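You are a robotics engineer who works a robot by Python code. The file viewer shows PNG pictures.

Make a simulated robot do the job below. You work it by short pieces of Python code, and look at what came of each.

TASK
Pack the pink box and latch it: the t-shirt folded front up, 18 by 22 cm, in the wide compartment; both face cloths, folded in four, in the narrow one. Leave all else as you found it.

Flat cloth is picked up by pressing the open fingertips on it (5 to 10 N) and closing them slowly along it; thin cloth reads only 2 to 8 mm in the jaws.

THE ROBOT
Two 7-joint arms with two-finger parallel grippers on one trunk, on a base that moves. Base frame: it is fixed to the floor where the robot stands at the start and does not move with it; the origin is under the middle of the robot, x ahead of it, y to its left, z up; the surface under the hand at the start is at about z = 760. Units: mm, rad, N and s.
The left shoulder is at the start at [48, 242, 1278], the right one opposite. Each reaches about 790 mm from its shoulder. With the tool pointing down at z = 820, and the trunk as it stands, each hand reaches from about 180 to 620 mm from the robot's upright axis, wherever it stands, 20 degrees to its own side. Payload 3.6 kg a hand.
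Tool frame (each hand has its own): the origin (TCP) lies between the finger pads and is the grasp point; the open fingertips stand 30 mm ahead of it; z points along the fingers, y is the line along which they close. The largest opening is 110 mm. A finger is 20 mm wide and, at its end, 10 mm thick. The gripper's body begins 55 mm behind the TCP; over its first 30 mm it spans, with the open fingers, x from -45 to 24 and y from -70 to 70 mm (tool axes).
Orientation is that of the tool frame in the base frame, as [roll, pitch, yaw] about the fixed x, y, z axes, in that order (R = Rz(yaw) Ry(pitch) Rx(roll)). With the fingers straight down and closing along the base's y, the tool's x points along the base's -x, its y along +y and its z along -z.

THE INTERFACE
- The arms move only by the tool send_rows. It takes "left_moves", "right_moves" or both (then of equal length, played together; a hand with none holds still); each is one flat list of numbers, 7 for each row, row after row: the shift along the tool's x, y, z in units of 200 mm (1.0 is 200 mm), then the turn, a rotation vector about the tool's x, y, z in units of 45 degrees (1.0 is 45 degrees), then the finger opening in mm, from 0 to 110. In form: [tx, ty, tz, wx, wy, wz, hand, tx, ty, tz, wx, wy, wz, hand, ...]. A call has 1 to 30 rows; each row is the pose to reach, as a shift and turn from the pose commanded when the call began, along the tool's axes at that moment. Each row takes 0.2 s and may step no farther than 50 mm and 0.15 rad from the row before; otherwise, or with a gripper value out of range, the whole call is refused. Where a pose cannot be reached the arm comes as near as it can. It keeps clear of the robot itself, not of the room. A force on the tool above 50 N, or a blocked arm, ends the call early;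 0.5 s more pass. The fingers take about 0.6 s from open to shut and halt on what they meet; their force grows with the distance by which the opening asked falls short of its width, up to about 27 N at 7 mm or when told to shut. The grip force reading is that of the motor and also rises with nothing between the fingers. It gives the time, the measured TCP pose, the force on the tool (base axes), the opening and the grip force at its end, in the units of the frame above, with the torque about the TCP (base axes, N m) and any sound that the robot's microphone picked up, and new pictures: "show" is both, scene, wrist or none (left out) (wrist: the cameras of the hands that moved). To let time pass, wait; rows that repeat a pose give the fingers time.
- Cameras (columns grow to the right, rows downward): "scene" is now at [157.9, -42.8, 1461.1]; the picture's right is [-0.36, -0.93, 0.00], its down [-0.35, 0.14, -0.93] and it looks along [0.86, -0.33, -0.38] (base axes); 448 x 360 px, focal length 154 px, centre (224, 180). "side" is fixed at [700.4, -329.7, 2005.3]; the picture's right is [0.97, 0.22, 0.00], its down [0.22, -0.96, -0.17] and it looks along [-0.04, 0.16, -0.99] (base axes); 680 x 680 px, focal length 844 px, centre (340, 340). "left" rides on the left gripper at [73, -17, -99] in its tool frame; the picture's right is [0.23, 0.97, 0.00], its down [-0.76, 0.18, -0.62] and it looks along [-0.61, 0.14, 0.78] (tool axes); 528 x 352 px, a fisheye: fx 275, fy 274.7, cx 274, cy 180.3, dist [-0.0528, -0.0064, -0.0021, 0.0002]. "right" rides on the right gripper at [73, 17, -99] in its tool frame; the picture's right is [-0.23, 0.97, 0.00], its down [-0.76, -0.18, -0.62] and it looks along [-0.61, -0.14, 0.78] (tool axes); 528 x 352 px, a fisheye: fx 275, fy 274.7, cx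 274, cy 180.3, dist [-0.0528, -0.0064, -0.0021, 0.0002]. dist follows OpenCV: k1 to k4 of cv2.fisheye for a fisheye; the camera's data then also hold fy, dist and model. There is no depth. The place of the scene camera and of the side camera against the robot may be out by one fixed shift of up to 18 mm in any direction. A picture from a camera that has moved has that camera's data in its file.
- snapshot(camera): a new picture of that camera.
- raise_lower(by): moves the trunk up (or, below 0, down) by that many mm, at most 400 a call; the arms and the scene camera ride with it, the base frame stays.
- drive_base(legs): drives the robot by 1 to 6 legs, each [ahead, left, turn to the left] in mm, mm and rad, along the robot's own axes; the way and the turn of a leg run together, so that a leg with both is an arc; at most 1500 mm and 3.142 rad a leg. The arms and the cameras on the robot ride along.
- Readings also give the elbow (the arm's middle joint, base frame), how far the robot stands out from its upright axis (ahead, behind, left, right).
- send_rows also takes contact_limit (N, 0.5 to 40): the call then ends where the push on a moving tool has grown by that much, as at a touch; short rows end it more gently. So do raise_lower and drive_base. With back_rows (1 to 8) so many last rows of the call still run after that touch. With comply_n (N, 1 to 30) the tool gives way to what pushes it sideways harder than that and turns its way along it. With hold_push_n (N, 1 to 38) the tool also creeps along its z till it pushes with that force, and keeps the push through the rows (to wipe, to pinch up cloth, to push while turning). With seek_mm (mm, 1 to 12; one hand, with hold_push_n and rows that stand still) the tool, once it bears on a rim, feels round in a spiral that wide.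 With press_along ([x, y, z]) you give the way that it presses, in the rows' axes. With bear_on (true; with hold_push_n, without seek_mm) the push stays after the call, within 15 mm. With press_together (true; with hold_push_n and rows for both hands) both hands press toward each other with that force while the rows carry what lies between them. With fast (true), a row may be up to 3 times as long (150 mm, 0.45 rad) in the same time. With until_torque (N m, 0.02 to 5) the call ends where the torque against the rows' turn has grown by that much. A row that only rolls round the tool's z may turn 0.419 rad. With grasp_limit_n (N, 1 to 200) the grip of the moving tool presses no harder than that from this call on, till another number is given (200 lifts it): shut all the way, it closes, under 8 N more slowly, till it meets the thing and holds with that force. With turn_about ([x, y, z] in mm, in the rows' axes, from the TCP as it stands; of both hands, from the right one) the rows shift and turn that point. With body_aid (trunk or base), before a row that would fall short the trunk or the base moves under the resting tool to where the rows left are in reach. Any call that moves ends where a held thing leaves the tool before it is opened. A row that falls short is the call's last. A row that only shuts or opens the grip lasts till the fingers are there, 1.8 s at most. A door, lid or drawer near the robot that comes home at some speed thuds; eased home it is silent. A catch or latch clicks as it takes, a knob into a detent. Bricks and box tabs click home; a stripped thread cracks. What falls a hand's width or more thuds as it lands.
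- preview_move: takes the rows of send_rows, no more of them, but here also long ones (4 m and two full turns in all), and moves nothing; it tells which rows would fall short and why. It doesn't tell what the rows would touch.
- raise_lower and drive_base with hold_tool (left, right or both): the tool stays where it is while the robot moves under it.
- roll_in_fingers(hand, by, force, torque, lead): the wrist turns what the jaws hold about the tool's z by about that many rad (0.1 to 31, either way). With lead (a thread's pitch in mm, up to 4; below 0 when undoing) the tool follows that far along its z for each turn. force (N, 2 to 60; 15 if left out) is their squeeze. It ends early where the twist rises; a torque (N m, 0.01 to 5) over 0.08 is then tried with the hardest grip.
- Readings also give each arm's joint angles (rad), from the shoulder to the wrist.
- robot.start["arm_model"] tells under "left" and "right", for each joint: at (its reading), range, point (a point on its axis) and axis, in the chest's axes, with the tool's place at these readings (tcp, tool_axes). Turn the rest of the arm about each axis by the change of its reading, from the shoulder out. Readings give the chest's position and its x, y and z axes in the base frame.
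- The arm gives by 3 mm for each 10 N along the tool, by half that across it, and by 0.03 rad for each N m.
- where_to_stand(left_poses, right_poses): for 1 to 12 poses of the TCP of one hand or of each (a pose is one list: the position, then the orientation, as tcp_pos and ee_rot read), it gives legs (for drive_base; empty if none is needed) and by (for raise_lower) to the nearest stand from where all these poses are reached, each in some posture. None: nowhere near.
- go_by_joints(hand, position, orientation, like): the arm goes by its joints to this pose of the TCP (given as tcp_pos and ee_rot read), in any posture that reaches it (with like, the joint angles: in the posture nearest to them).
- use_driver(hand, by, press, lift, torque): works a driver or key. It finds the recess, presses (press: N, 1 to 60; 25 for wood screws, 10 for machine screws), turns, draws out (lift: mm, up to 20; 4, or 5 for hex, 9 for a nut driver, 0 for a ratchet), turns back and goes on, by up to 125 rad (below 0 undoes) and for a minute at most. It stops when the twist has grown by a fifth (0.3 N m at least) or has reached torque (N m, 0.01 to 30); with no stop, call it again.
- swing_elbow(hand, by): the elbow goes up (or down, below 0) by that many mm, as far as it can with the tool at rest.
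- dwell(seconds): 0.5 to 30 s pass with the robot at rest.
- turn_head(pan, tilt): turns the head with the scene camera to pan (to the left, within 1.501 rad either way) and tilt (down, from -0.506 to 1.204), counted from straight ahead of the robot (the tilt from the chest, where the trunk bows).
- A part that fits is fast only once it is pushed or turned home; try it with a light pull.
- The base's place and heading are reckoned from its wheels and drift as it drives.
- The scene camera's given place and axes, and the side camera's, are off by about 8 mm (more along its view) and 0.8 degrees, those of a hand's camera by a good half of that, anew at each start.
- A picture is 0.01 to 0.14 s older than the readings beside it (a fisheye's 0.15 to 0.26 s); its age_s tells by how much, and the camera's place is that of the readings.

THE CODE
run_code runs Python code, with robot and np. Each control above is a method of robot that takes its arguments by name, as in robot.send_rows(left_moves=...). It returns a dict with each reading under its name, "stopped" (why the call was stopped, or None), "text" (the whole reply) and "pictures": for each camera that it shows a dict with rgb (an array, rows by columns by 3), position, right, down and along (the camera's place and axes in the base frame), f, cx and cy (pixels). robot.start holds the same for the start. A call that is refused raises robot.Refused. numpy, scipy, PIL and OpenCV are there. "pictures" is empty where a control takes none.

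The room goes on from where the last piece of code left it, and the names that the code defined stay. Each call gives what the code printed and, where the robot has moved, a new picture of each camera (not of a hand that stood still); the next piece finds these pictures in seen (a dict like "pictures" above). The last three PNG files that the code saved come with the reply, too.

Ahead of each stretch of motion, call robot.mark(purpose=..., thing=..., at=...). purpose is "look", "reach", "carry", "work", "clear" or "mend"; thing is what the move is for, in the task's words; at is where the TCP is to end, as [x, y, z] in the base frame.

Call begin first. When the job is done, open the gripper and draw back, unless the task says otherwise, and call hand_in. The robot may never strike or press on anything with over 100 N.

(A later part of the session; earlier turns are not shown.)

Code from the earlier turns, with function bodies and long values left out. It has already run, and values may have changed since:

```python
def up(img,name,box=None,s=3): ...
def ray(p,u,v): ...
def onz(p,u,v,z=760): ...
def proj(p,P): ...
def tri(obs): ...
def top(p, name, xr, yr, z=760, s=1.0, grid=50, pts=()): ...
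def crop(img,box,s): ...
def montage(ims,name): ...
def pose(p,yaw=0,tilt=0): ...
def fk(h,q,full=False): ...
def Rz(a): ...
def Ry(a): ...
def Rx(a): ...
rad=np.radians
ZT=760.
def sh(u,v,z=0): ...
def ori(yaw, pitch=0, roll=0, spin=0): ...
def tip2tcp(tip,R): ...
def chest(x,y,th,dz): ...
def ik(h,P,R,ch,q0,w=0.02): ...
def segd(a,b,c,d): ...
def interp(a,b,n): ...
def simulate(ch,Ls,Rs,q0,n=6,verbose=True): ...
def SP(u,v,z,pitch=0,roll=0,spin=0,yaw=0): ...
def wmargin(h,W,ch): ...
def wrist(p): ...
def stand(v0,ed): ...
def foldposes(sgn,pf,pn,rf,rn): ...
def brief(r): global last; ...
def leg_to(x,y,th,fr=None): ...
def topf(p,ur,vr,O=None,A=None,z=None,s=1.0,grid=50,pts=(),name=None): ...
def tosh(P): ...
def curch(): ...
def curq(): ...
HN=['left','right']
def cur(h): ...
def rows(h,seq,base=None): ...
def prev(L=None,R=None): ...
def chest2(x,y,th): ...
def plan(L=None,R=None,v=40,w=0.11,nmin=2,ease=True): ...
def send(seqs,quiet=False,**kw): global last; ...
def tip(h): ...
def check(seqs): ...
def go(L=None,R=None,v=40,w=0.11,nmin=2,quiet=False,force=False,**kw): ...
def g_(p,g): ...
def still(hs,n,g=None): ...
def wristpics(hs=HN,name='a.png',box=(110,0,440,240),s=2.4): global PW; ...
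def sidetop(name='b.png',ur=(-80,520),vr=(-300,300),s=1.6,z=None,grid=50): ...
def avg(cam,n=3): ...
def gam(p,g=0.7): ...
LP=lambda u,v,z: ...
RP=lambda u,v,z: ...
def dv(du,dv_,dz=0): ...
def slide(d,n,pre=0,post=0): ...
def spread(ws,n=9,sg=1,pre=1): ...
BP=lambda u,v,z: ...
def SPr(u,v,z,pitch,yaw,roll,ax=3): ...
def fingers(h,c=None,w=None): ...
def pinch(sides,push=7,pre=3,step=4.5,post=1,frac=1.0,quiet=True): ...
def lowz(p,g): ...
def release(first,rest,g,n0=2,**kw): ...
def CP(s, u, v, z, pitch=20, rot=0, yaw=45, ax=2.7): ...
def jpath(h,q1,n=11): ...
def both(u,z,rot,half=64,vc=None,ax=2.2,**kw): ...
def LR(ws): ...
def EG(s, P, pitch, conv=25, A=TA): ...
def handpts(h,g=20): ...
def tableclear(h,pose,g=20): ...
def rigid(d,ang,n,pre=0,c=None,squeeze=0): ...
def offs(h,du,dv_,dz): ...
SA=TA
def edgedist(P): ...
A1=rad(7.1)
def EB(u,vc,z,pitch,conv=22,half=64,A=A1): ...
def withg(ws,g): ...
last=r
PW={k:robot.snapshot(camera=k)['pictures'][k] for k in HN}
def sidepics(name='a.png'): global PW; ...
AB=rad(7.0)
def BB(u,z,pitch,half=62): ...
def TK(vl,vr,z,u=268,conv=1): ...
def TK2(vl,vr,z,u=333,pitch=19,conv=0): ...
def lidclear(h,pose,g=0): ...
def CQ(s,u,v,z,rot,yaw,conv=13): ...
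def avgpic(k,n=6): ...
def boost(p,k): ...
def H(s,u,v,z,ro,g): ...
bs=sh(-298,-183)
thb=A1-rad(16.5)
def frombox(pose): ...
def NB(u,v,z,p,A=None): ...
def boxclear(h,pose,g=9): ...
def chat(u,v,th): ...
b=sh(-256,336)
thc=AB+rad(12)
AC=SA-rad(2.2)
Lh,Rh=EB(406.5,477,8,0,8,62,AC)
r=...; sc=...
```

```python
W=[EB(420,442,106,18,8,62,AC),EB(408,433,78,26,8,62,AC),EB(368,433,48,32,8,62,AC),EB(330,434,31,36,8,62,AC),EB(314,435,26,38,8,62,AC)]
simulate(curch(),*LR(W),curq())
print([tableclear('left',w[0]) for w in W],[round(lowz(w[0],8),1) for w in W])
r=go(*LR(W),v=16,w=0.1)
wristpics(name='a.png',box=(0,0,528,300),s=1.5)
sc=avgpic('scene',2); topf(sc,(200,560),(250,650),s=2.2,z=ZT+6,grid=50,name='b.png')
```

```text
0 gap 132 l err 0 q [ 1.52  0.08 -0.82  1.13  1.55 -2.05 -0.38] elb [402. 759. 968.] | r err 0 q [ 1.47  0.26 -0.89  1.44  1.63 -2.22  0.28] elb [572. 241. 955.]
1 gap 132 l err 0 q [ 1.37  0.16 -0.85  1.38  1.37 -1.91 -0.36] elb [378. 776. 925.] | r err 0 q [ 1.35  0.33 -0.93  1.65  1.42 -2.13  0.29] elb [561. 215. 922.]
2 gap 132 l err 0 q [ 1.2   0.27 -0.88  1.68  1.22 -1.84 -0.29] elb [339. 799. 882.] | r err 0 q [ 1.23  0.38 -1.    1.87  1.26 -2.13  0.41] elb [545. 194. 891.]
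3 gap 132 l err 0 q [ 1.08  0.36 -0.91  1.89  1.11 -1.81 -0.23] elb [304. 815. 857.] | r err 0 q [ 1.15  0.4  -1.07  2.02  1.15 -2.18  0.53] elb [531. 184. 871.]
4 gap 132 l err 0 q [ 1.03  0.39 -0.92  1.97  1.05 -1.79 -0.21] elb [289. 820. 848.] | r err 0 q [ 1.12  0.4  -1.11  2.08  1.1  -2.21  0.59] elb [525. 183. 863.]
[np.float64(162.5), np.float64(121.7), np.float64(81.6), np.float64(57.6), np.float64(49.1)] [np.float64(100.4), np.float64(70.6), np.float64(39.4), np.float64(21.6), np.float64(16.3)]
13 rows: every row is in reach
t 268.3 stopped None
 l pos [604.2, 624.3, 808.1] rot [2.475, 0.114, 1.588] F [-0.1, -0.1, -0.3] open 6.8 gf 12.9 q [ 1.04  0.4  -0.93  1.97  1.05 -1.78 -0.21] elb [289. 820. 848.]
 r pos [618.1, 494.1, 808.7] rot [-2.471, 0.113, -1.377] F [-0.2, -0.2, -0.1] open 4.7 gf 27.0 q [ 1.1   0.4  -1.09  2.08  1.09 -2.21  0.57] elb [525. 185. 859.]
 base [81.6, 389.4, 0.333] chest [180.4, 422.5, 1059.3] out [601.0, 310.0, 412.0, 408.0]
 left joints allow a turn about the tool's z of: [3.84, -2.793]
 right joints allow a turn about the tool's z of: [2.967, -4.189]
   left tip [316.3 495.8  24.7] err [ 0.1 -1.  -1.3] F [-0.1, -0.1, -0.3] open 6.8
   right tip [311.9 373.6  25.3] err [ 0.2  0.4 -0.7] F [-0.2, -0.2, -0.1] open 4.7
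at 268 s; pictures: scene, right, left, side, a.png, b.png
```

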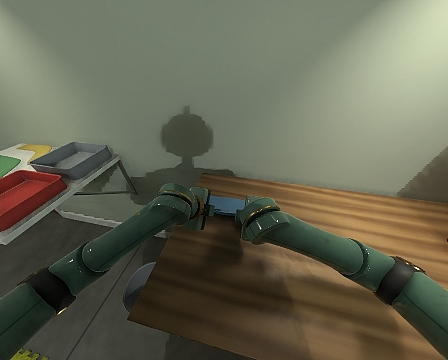

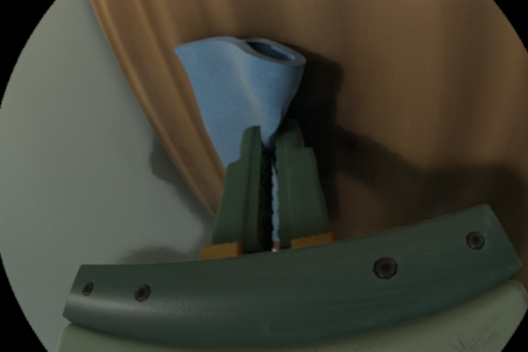

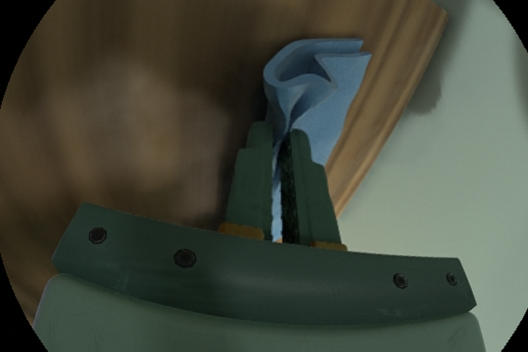

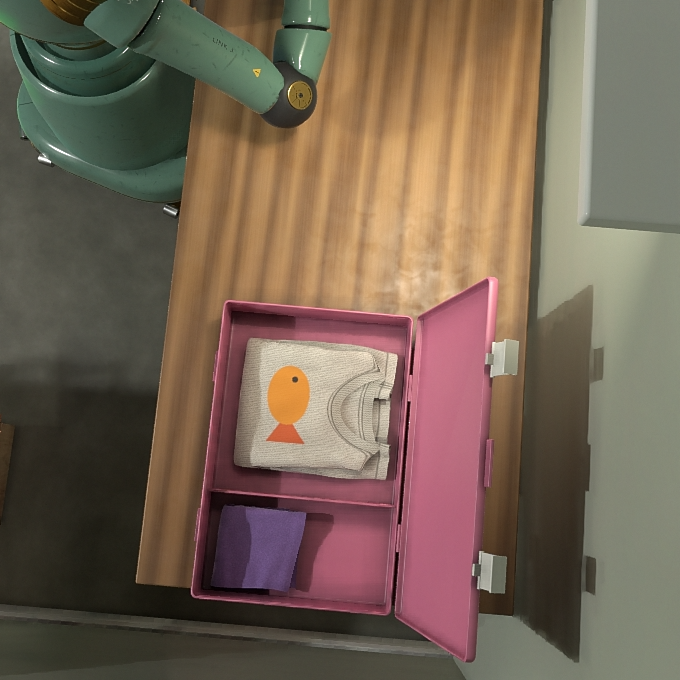

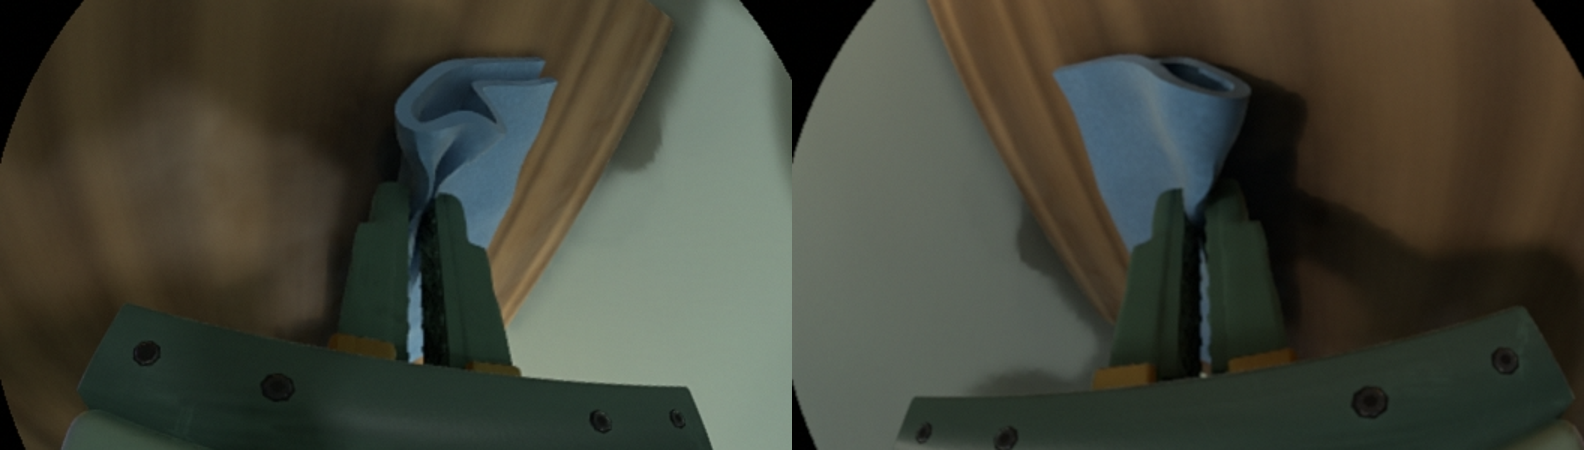

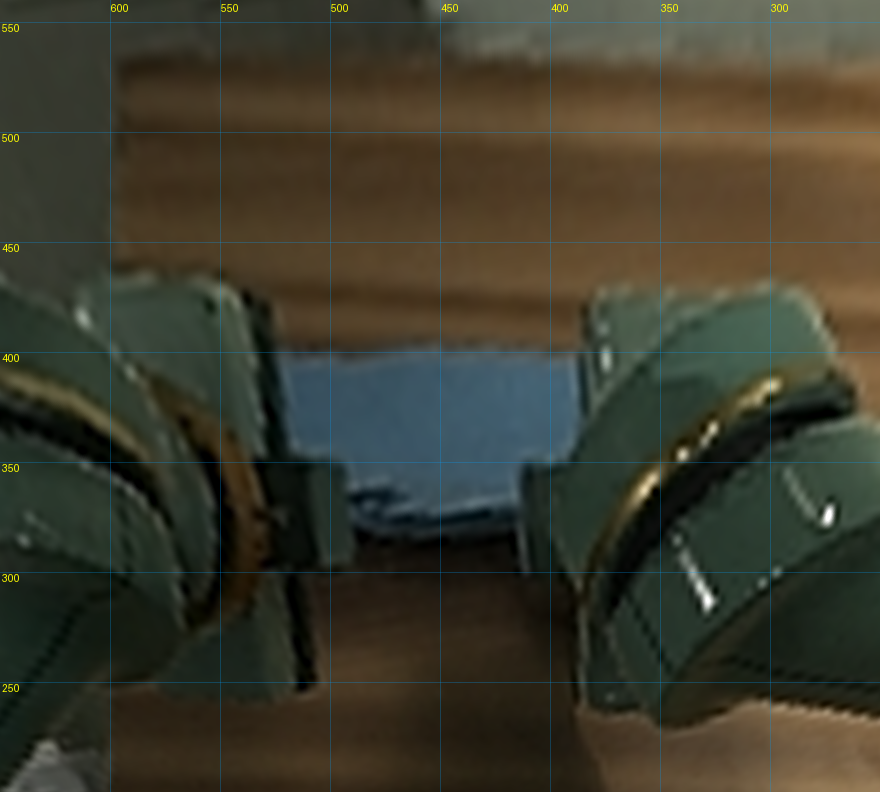

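```python
robot.mark(purpose='clear',thing='face cloth',at=EB(290,435,72,26,8,64,AC)[1][0].round().tolist())
W=[(314,28,38,16),(315,30,38,30),(316,33,38,44),(315,34,38,46),(307,37,37,46),(297,44,35,46),(290,56,31,46),(290,72,26,46)]
P=[EB(u,435,z,p,8,62,AC) for u,z,p,g in W]
s={'left':[g_(a[0],w[3]) for a,w in zip(P,W)],'right':[g_(a[1],w[3]) for a,w in zip(P,W)]}
print([round(float(lowz(a,a[2])),1) for a in s['left']])
if check(s): r=send(s,quiet=True)
wristpics(name='a.png',box=(0,0,528,300),s=1.5)
sc=avgpic('scene',2)
montage([topf(PW[h],(240,440),(300,580),z=ZT+6,s=2.8,grid=20) for h in HN],'b.png')
topf(sc,(200,560),(250,650),s=2.2,z=ZT+6,grid=50,name='c.png')
```

```text
[15.8, 13.5, 12.2, 12.6, 16.0, 23.9, 37.8, 56.3]
8 rows: every row is in reach
   left tip [292.5 498.5  74.1] err [-0.1  1.6  2.1] F [0.4, 0.2, 0.1] open 47.0
   right tip [288.1 372.6  71.3] err [ 0.5 -0.2 -0.7] F [-0.4, 0.7, -0.5] open 47.1
at 270 s; pictures: scene, right, left, side, a.png, b.png, c.png
```

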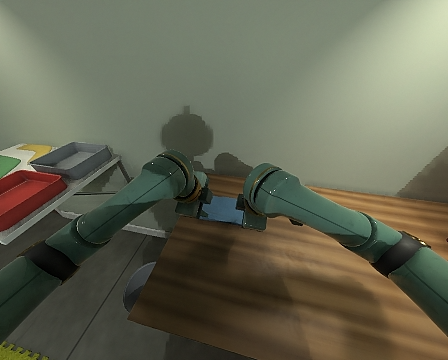

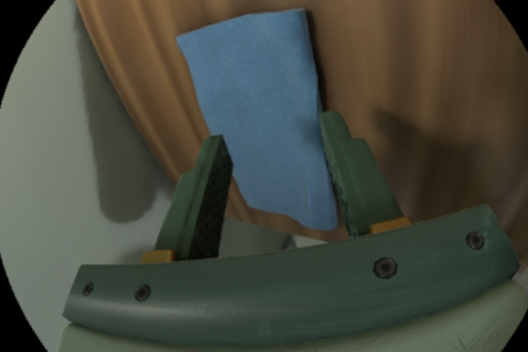

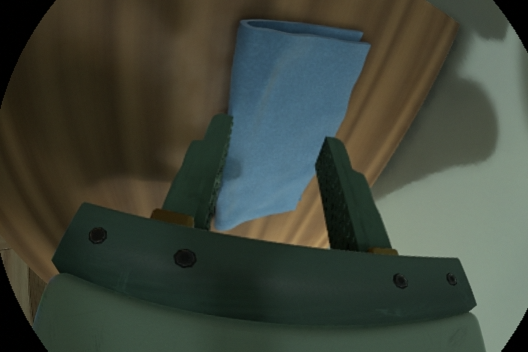

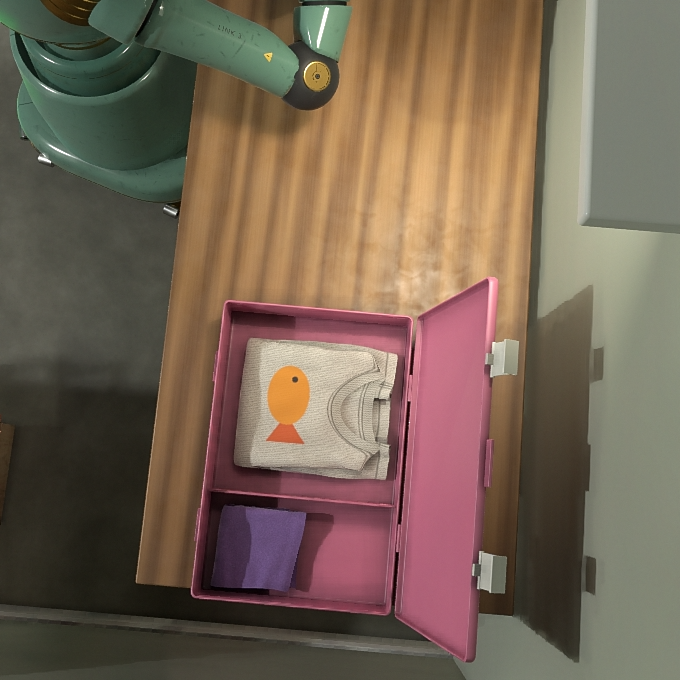

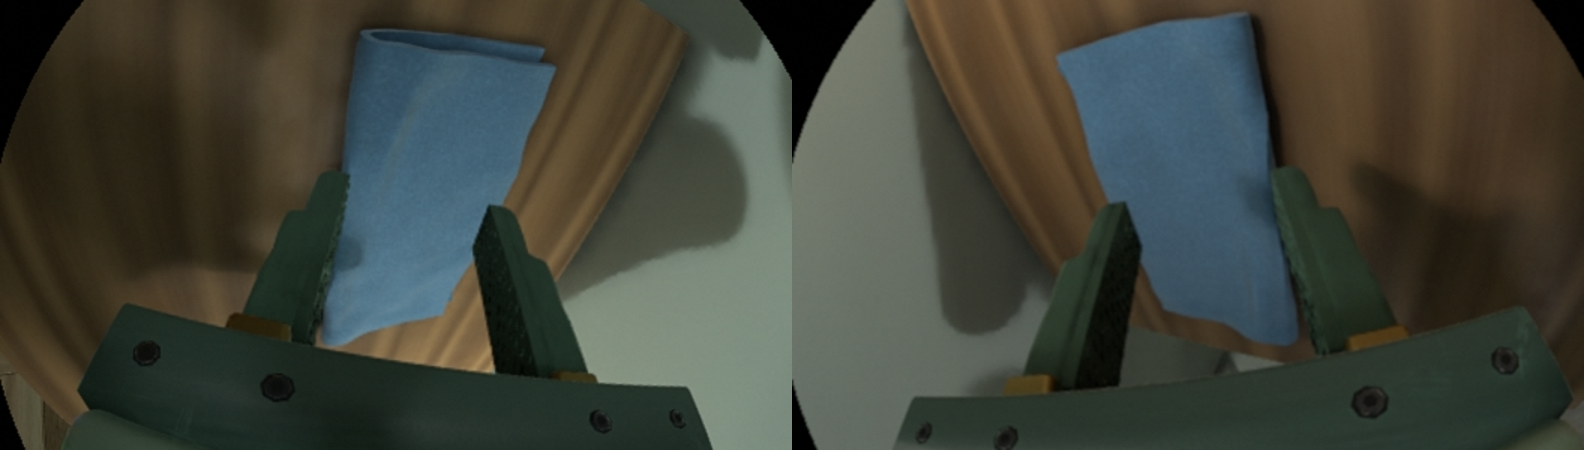

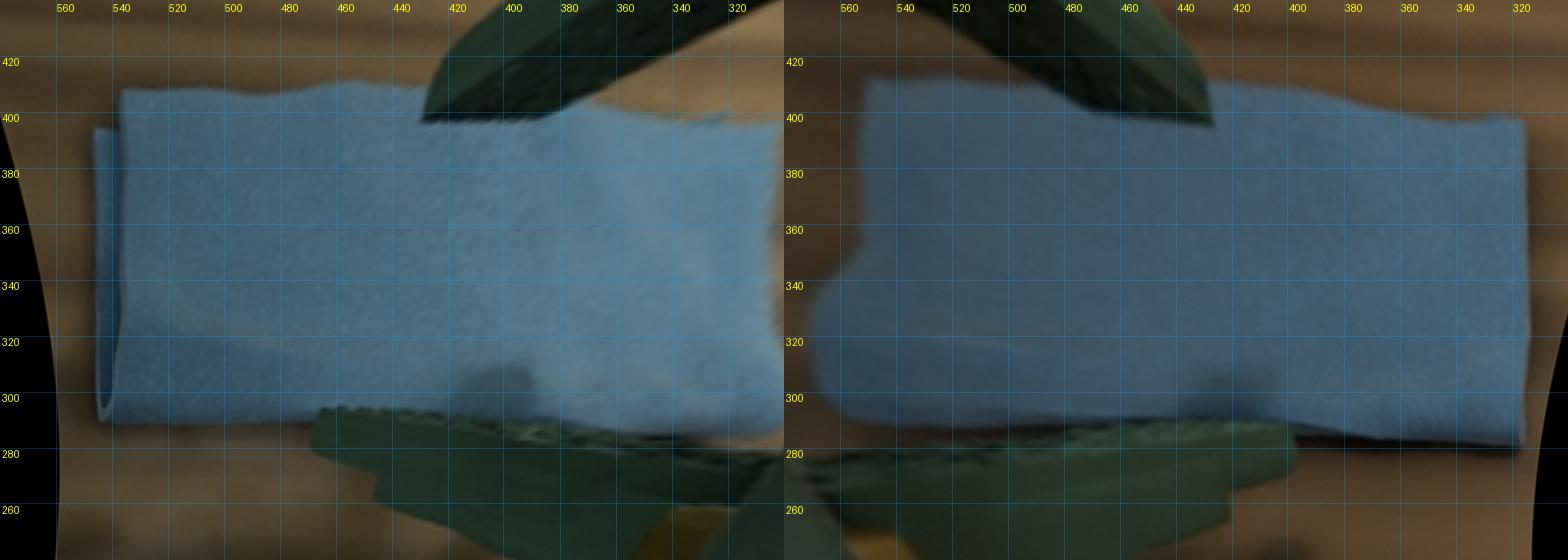

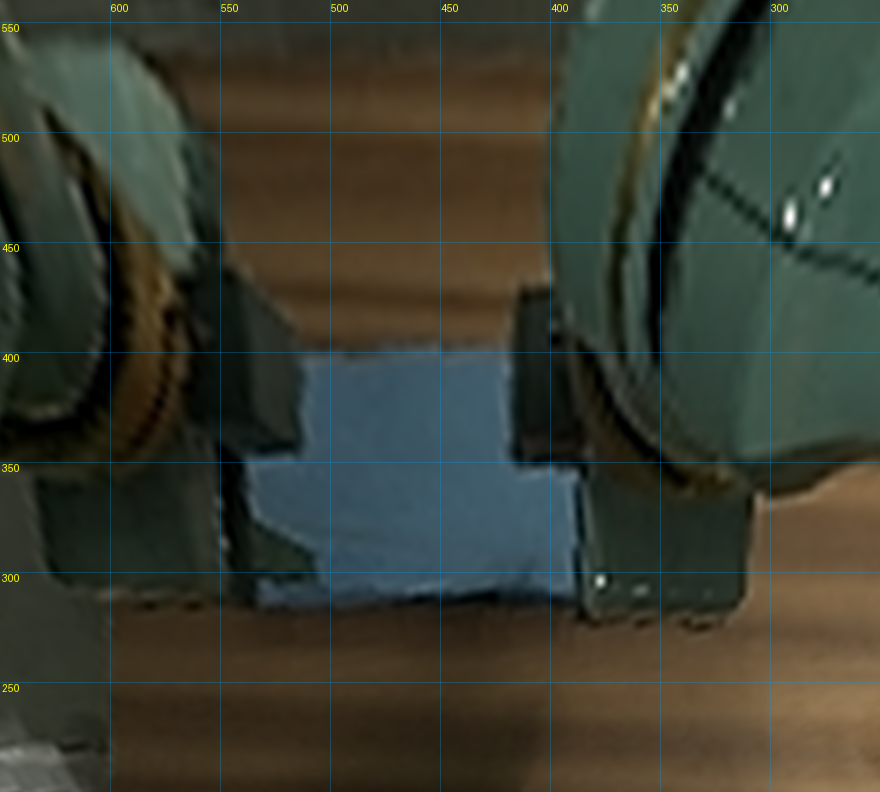

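```python
robot.mark(purpose='reach',thing='face cloth',at=SP(345,430,7,0,0,0,-2)[0].round().tolist())
r=go([g_(EG(1,sh(235,690,130),26,8,AC),46)],[g_(SP(345,430,52,0,0,0,-2),60)],v=30,w=0.125)
wristpics(['right'],name='a.png',box=(0,0,528,300),s=1.5)
sc=avgpic('scene',2)
montage([topf(PW['right'],(240,440),(290,570),z=ZT+8,s=2.8,grid=20,pts=fingers('right')),topf(sc,(240,440),(290,570),z=ZT+6,s=2.8,grid=20,pts=fingers('right'))],'b.png')
```

```text
15 rows: every row is in reach
t 274.3 stopped None
 l pos [501.5, 804.8, 915.6] rot [2.683, 0.128, 1.613] F [-0.4, 0.6, -0.1] open 47.0 gf 0.1 q [ 1.12  0.93 -0.54  2.13  1.92 -2.06 -0.26] elb [194. 937. 939.]
 r pos [658.9, 560.7, 843.7] rot [3.137, 0.004, -3.029] F [-0.3, -0.1, -1.1] open 58.9 gf 0.1 q [ 1.58  0.12 -1.18  1.23  1.99 -2.25  2.04] elb [568. 290. 981.]
 base [81.6, 389.4, 0.333] chest [181.2, 422.7, 1058.4] out [655.0, 310.0, 561.0, 327.0]
 left joints allow a turn about the tool's z of: [3.142, -3.316]
 right joints allow a turn about the tool's z of: [1.047, -5.236]
   left tip [235.2 689.4 128.9] err [ 0.3 -0.5 -1.1] F [-0.4, 0.6, -0.1] open 47.0
   right tip [343.4 430.2  53.7] err [-1.7 -0.2  1.7] F [-0.3, -0.1, -1.1] open 58.9
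at 274 s; pictures: scene, right, left, side, a.png, b.png
```

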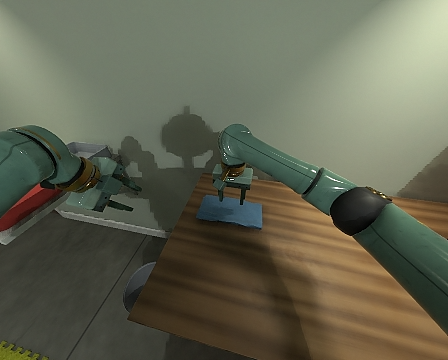

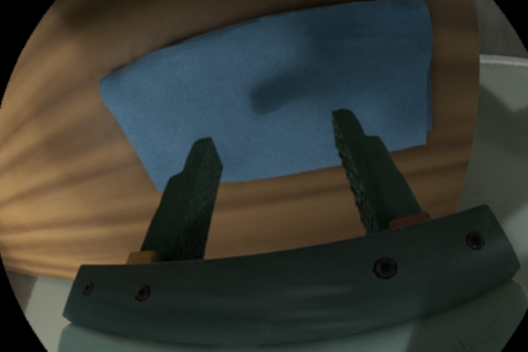

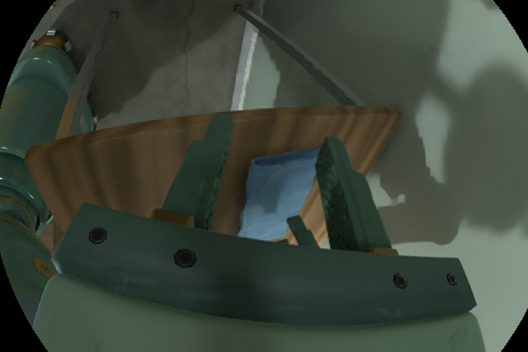

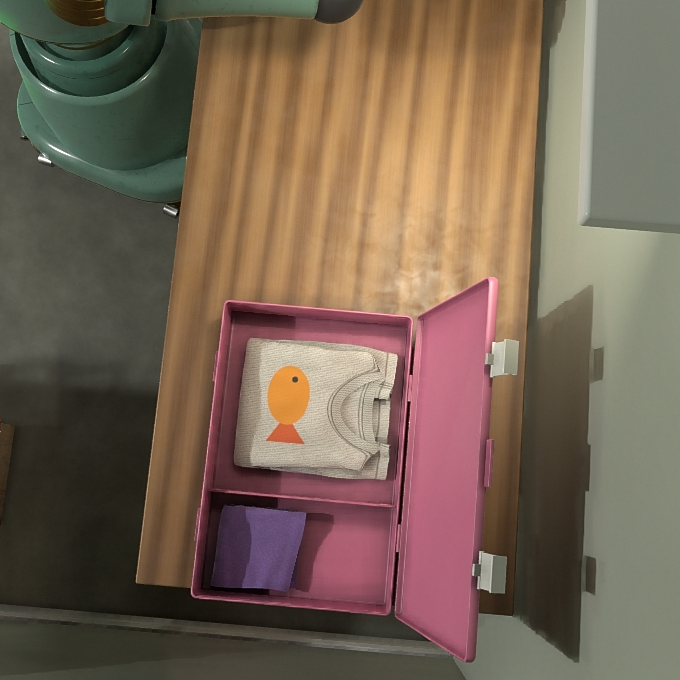

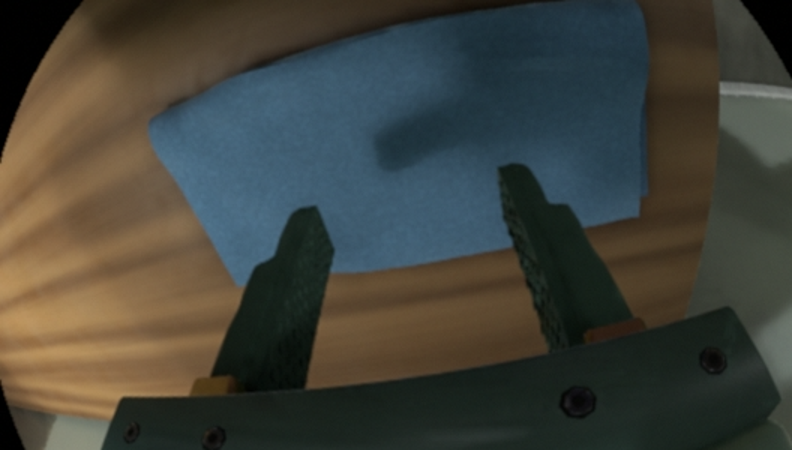

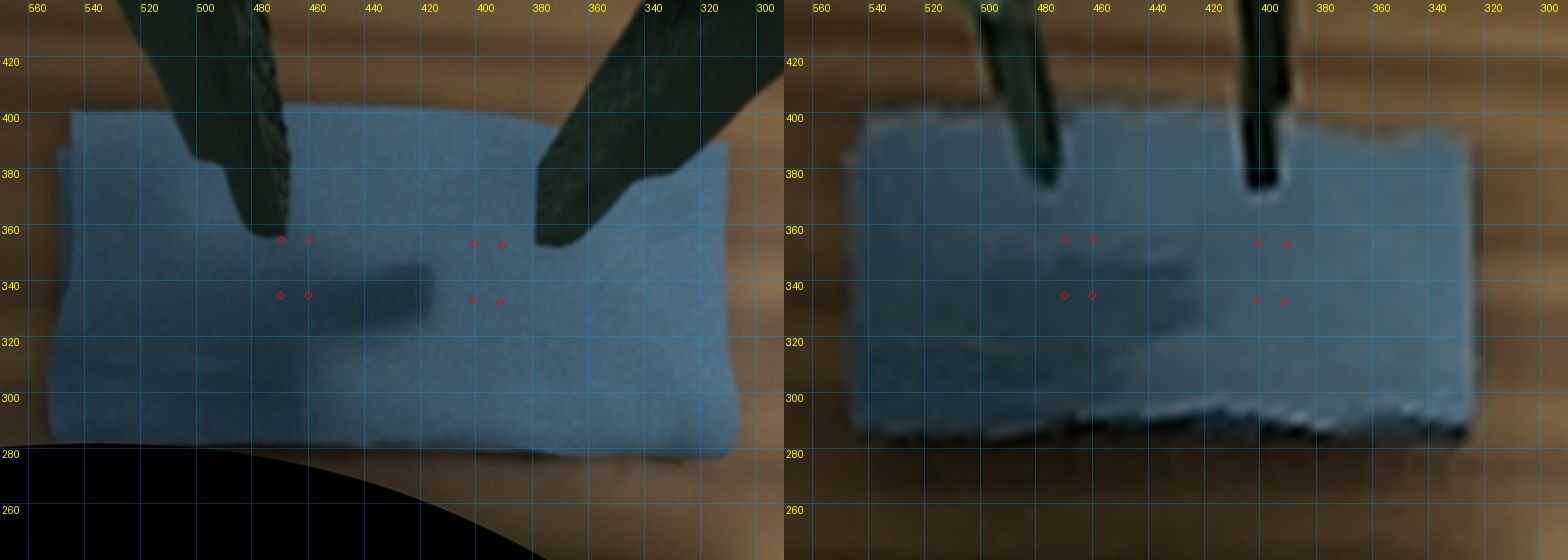

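```python
r=go(R=[g_(SP(344,430,11.5,0,0,0,-1),60)],v=14,quiet=True)
robot.mark(purpose='work',thing='face cloth',at=SP(344,430,125)[0].round().tolist())
r=pinch({'right':1},push=7,pre=3,post=2,frac=0,step=5)
print(r['right_gripper_force'])
wristpics(name='a.png',box=(0,0,528,300),s=1.5)
if r['right_opening']>7:
    r=go(R=[SP(344,430,125,0,0,0,-1)],v=16,quiet=True)
    pr=avgpic('right',2); pl=avgpic('left',2); sc=avgpic('scene',3)
    montage([crop(boost(pr,1.6),(180,0,360,240),3),crop(boost(sc,1.8),(200,160,270,230),10)],'b.png')
```

```text
4 rows: every row is in reach
   right tip [344.5 430.3  10.4] err [ 0.7  0.4 -1.1] F [-0.6, -0.2, 1.3] open 58.9
   right tip [345.6 430.8   6.7] err [ 0.7  0.6 -3.7] F [1.4, -0.1, 7.7] open 9.5
26.7
9 rows: every row is in reach
   right tip [344.3 429.8 121. ] err [ 0.6 -0.  -4. ] F [0.7, 0.0, -0.4] open 9.1
at 282 s; pictures: scene, right, side, a.png, b.png
```

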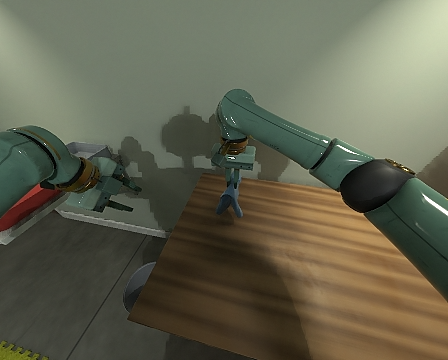

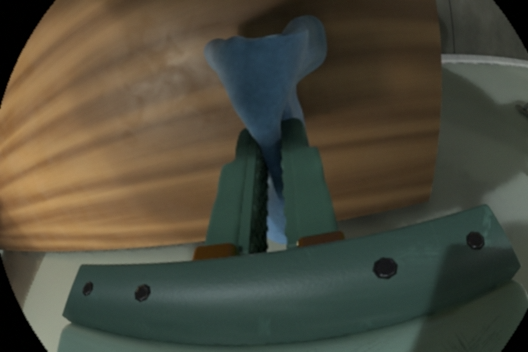

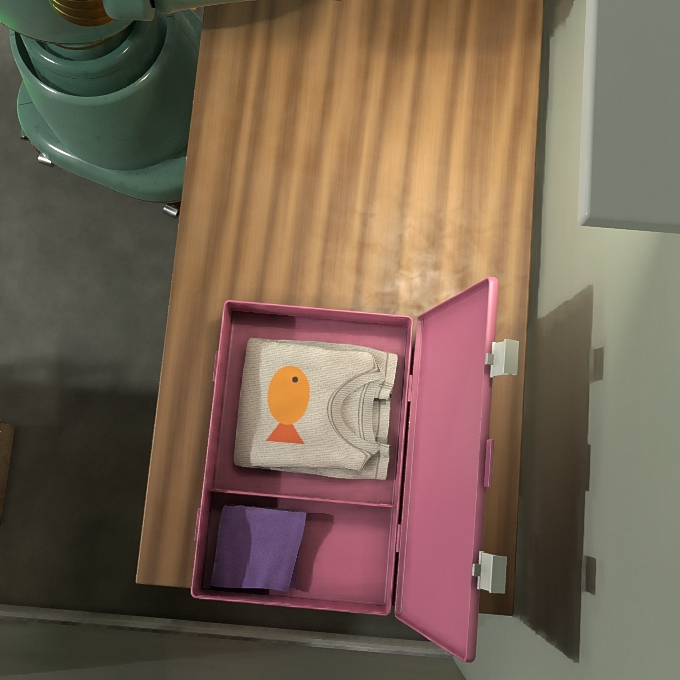

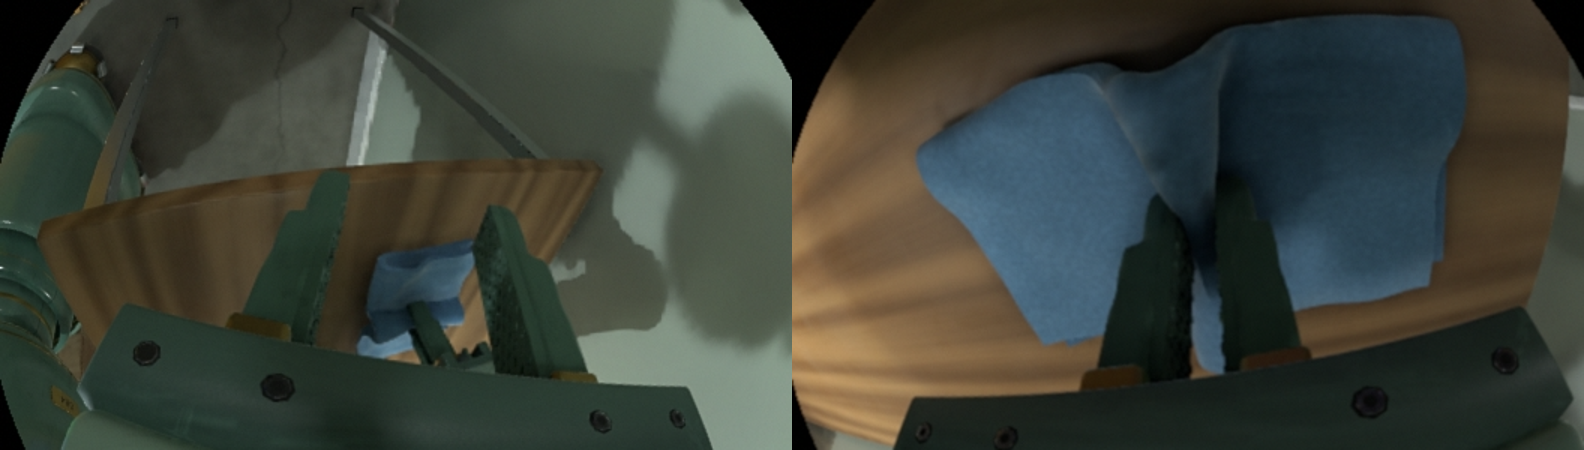

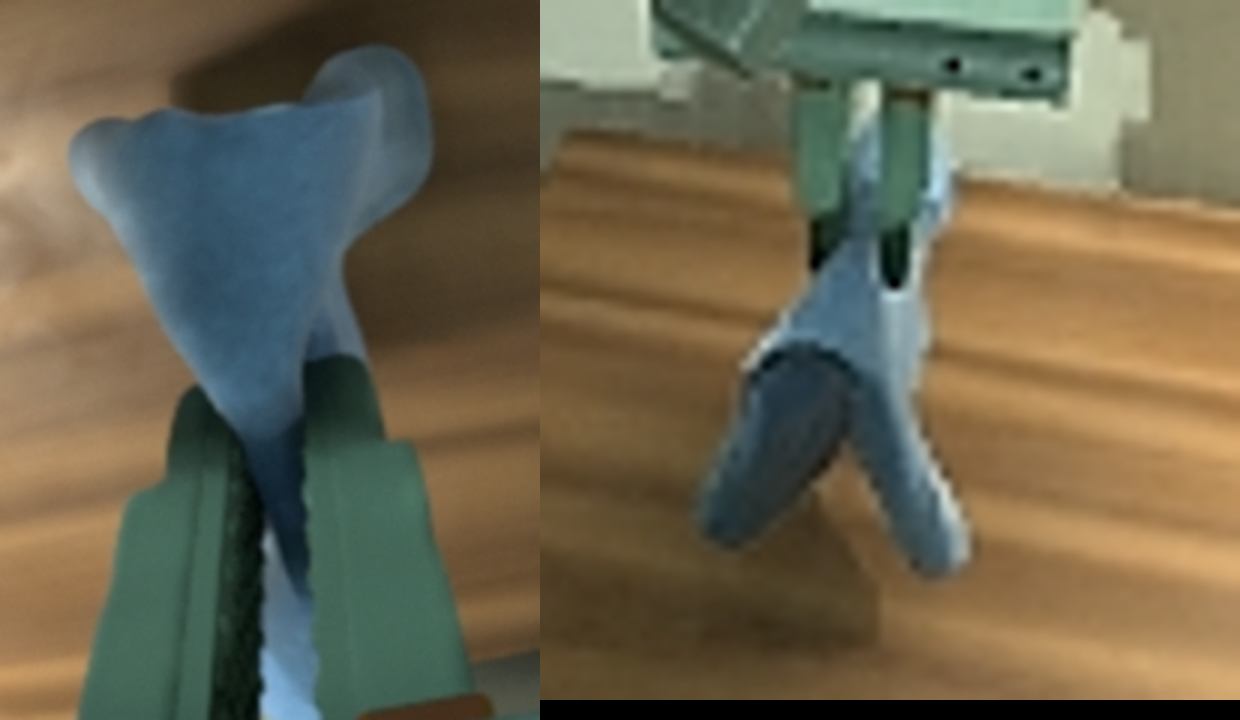

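```python
robot.mark(purpose='carry',thing='face cloth',at=NB(250,-566,32,42)[0].round().tolist())
carry=frombox(NB(250,-562,188,32))
r=go(R=[carry],v=30,w=0.12)
leg=leg_to(bs[0],bs[1],thb); print(leg)
# where the hands pass on the way
x0,y0,t0=last['robot x, y, heading']
for f in np.linspace(0,1,6):
    a=leg[2]*f; V=np.eye(2) if abs(a)<1e-6 else np.array([[np.sin(a)/a,-(1-np.cos(a))/a],[(1-np.cos(a))/a,np.sin(a)/a]])
    c=np.r_[np.array([x0,y0])+Rz(t0)[:2,:2]@V@np.array(leg[:2])*f,0]
    print(tosh(c)[:2].round(),[tosh(c+Rz(a)@(p_-np.array([x0,y0,0]))).round() for p_ in (tip('right'),np.array(last['right_elbow']),tip('left'))])
```

```text
20 rows: every row is in reach
t 287.5 stopped None
 l pos [500.5, 804.2, 915.5] rot [2.683, 0.128, 1.613] F [0.5, 0.0, 1.1] open 47.0 gf 0.1 q [ 1.12  0.93 -0.54  2.14  1.92 -2.06 -0.26] elb [191. 942. 937.]
 r pos [733.6, 403.4, 973.5] rot [-2.583, 0.004, -0.947] F [0.8, 0.1, -0.7] open 8.7 gf 25.3 q [ 1.37  0.55 -0.59  1.84  1.77 -2.34 -0.21] elb [565. 142. 946.]
 base [81.6, 389.4, 0.333] chest [181.2, 422.6, 1058.3] out [650.0, 310.0, 562.0, 467.0]
 right joints allow a turn about the tool's z of: [3.316, -2.967]
   right tip [408.8 271.2 188.1] err [-0.9 -0.2  0.1] F [0.8, 0.1, -0.7] open 8.7
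[-14.717215873218937, -533.0878907735578, -0.497060949687467]
[-253.  343.] [array([409., 271., 188.]), array([191.,  29., 186.]), array([234., 689., 129.])]
[-241.  237.] [array([410., 100., 188.]), array([ 169., -119.,  186.]), array([278., 533., 129.])]
[-239.  130.] [array([395., -71., 188.]), array([ 133., -265.,  186.]), array([306., 373., 129.])]
[-248.   24.] [array([ 363., -239.,  188.]), array([  83., -406.,  186.]), array([319., 212., 129.])]
[-268.  -81.] [array([ 314., -403.,  188.]), array([  19., -542.,  186.]), array([315.,  50., 129.])]
[-298. -183.] [array([ 249., -561.,  188.]), array([ -58., -670.,  186.]), array([ 295., -111.,  129.])]
at 288 s; pictures: scene, right, side
```

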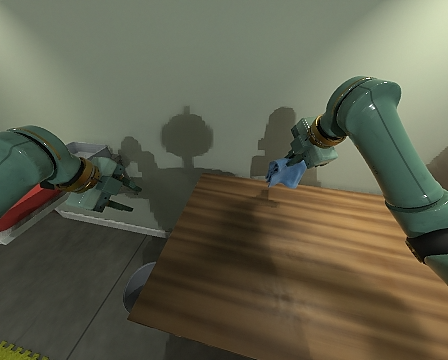

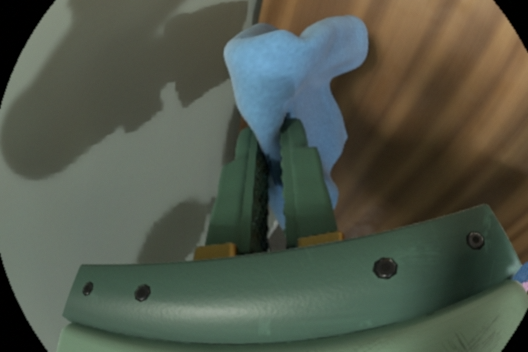

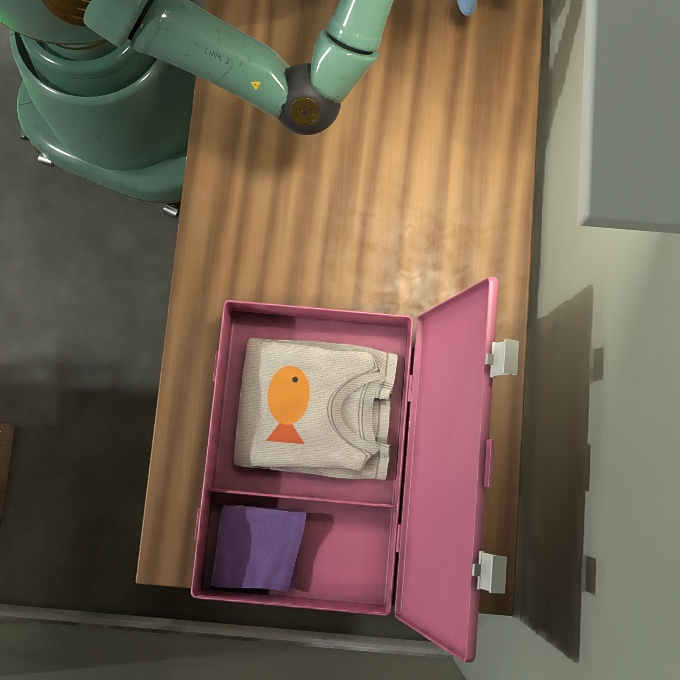

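```python
m=sh(-320,75); tm=A1-rad(7)
legs=[leg_to(m[0],m[1],tm),leg_to(bs[0],bs[1],thb,fr=(m[0],m[1],tm))]; print(legs)
brief(robot.drive_base(legs=legs))
print(tosh(tip('right')),tosh(np.array(last['right_elbow'])))
pr=avgpic('right',2); pl=avgpic('left',2); sd=avgpic('side',1); sc=avgpic('scene',2)
montage([crop(boost(pl,1.2),(0,0,528,352),1.5),crop(boost(pr,1.6),(0,0,528,352),1.5)],'a.png')
montage([topf(pr,(50,400),(-700,-420),s=2,z=ZT+69,grid=50,pts=fingers('right')),topf(pl,(50,400),(-700,-200),s=2,z=ZT+69,grid=50)],'b.png')
crop(boost(sd,1.4),(190,470,430,640),4).save('c.png')
```

```text
[[-74.28249806868645, -267.36164796432007, -0.3312546707480057], [78.91843630176506, -246.9285265043339, -0.16580627893946132]]
t 291.8 stopped None
 l pos [678.5, 30.0, 914.7] rot [2.685, 0.126, 1.115] F [-0.6, -0.1, 0.4] open 47.0 gf 0.1 q [ 1.12  0.93 -0.54  2.14  1.92 -2.06 -0.26] elb [475. 294. 938.]
 r pos [691.1, -434.3, 973.7] rot [-2.581, 0.0, -1.447] F [1.1, 0.1, -0.1] open 8.8 gf 25.2 q [ 1.37  0.55 -0.59  1.84  1.78 -2.34 -0.21] elb [ 422. -582.  946.]
 base [115.8, -132.3, -0.166] chest [214.2, -150.1, 1058.4] out [650.0, 291.0, 562.0, 466.0]
[ 249.2   -559.663  188.292] [ -54.106 -666.768  186.2  ]
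at 293 s; pictures: scene, right, left, side, a.png, b.png, c.png
```

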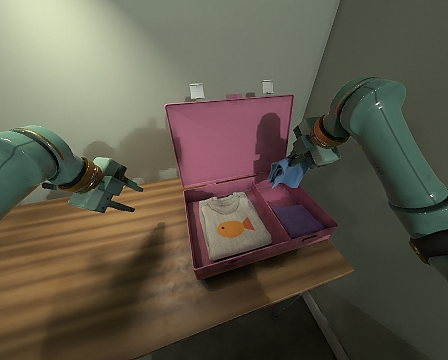

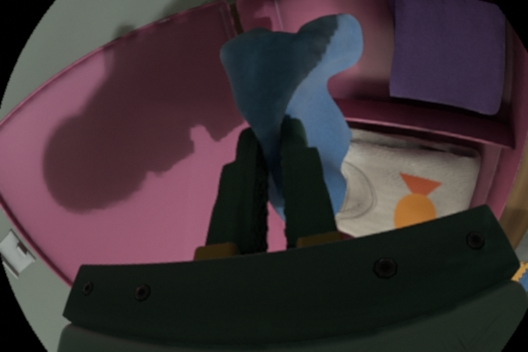

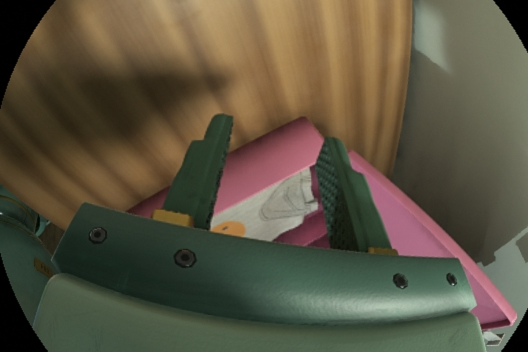

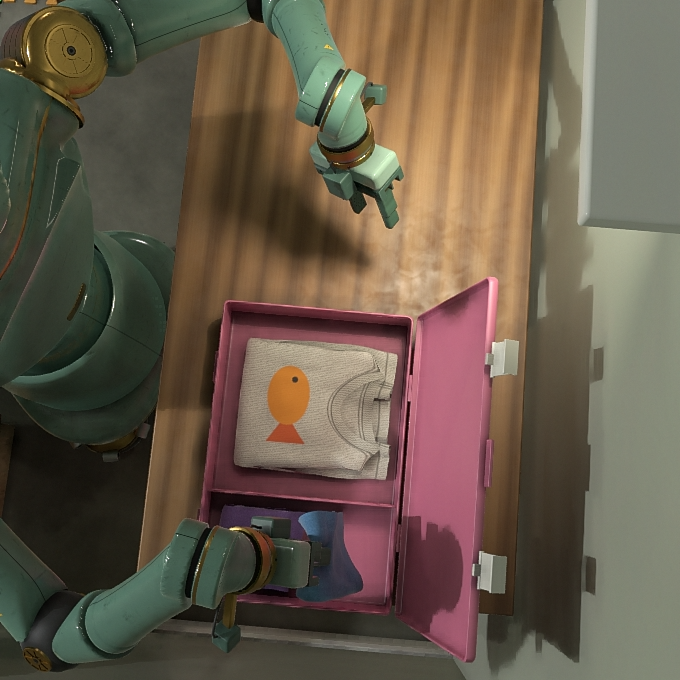

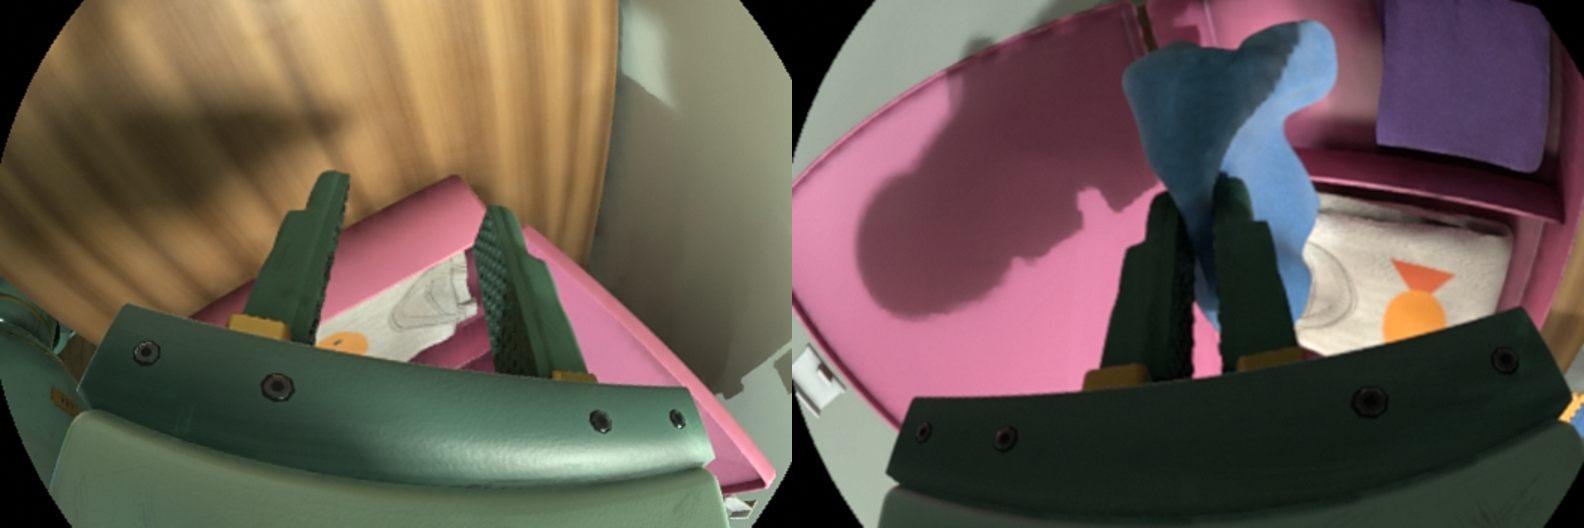

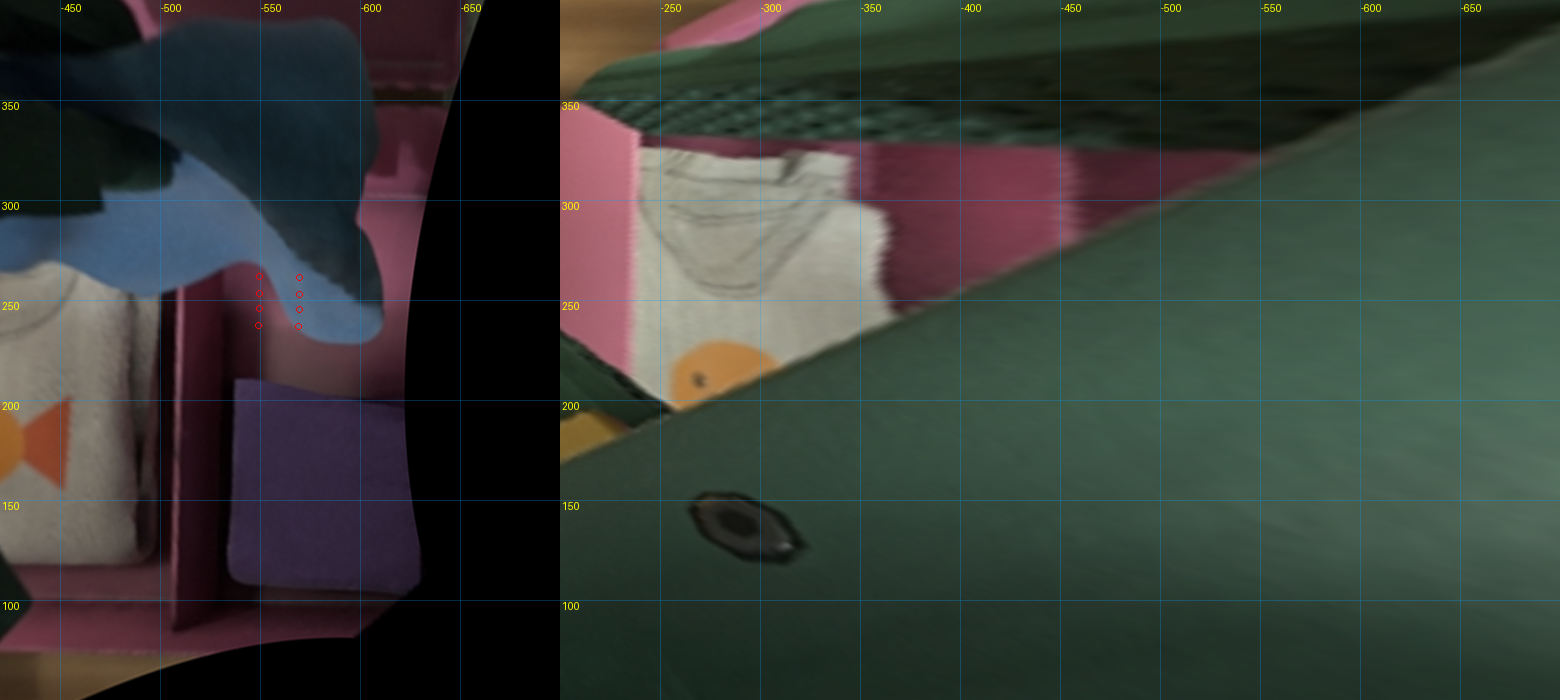

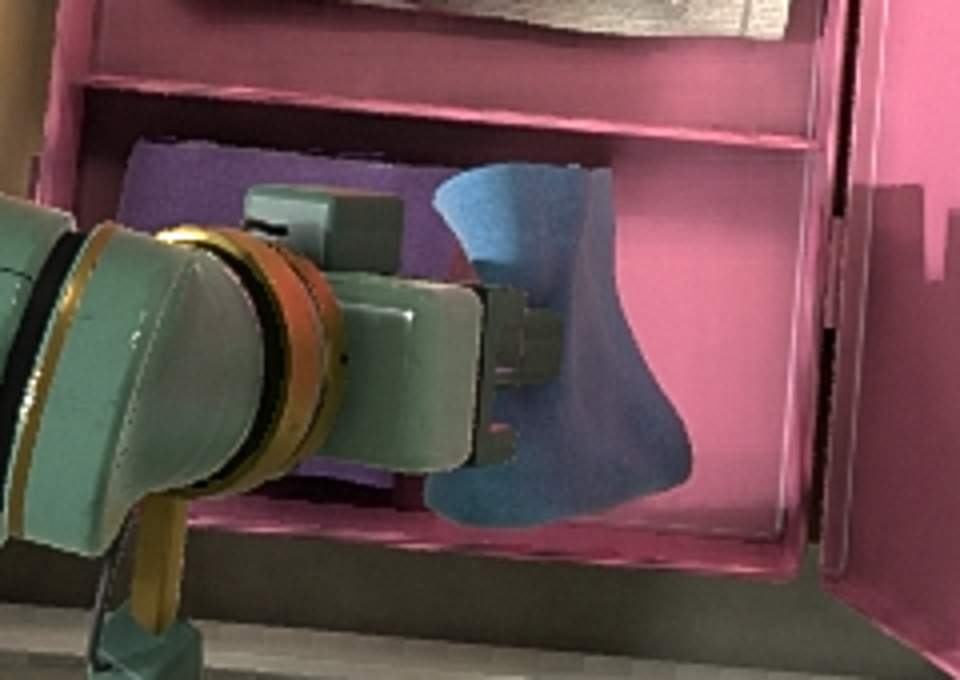

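```python
sc=avgpic('scene',4)
montage([crop(boost(sc,2),(260,140,320,200),12),crop(boost(pr,2),(200,0,380,240),3)],'a.png')
t=tip('right')
for k,p_ in (('scene',sc),('side',sd),('right',pr)): print(k,np.round(proj(p_,t),1),tosh(np.array(p_['position'])).round())
for z in (85,95,105,115,125):
    print(z,[tosh(onz(p_,x,y,ZT+z))[:2].round() for p_,x,y in ((pr,352,22),(pr,352,55),(pr,348,140),(sc,297,187),(sc,273,187),(sd,299,595),(sd,361,587),(sd,342,513))])
```

```text
scene [290. 161.] [ -59. -255.  440.]
side [326.2 569. ] [ 257. -457. 1245.]
right [273.1 140.2] [ 165. -631.  287.]
85 [array([ 230., -605.]), array([ 235., -578.]), array([ 249., -496.]), array([ 232., -608.]), array([ 256., -531.]), array([ 215., -606.]), array([ 296., -589.]), array([ 263., -495.])]
95 [array([ 227., -606.]), array([ 231., -580.]), array([ 245., -503.]), array([ 223., -598.]), array([ 247., -523.]), array([ 216., -605.]), array([ 296., -588.]), array([ 263., -495.])]
105 [array([ 224., -608.]), array([ 228., -583.]), array([ 241., -509.]), array([ 215., -588.]), array([ 239., -515.]), array([ 216., -603.]), array([ 296., -587.]), array([ 263., -494.])]
115 [array([ 220., -609.]), array([ 225., -586.]), array([ 237., -516.]), array([ 207., -578.]), array([ 230., -507.]), array([ 216., -602.]), array([ 295., -585.]), array([ 263., -494.])]
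125 [array([ 217., -610.]), array([ 221., -588.]), array([ 233., -523.]), array([ 199., -569.]), array([ 221., -500.]), array([ 217., -601.]), array([ 295., -584.]), array([ 263., -494.])]
at 293 s; pictures: a.png
```

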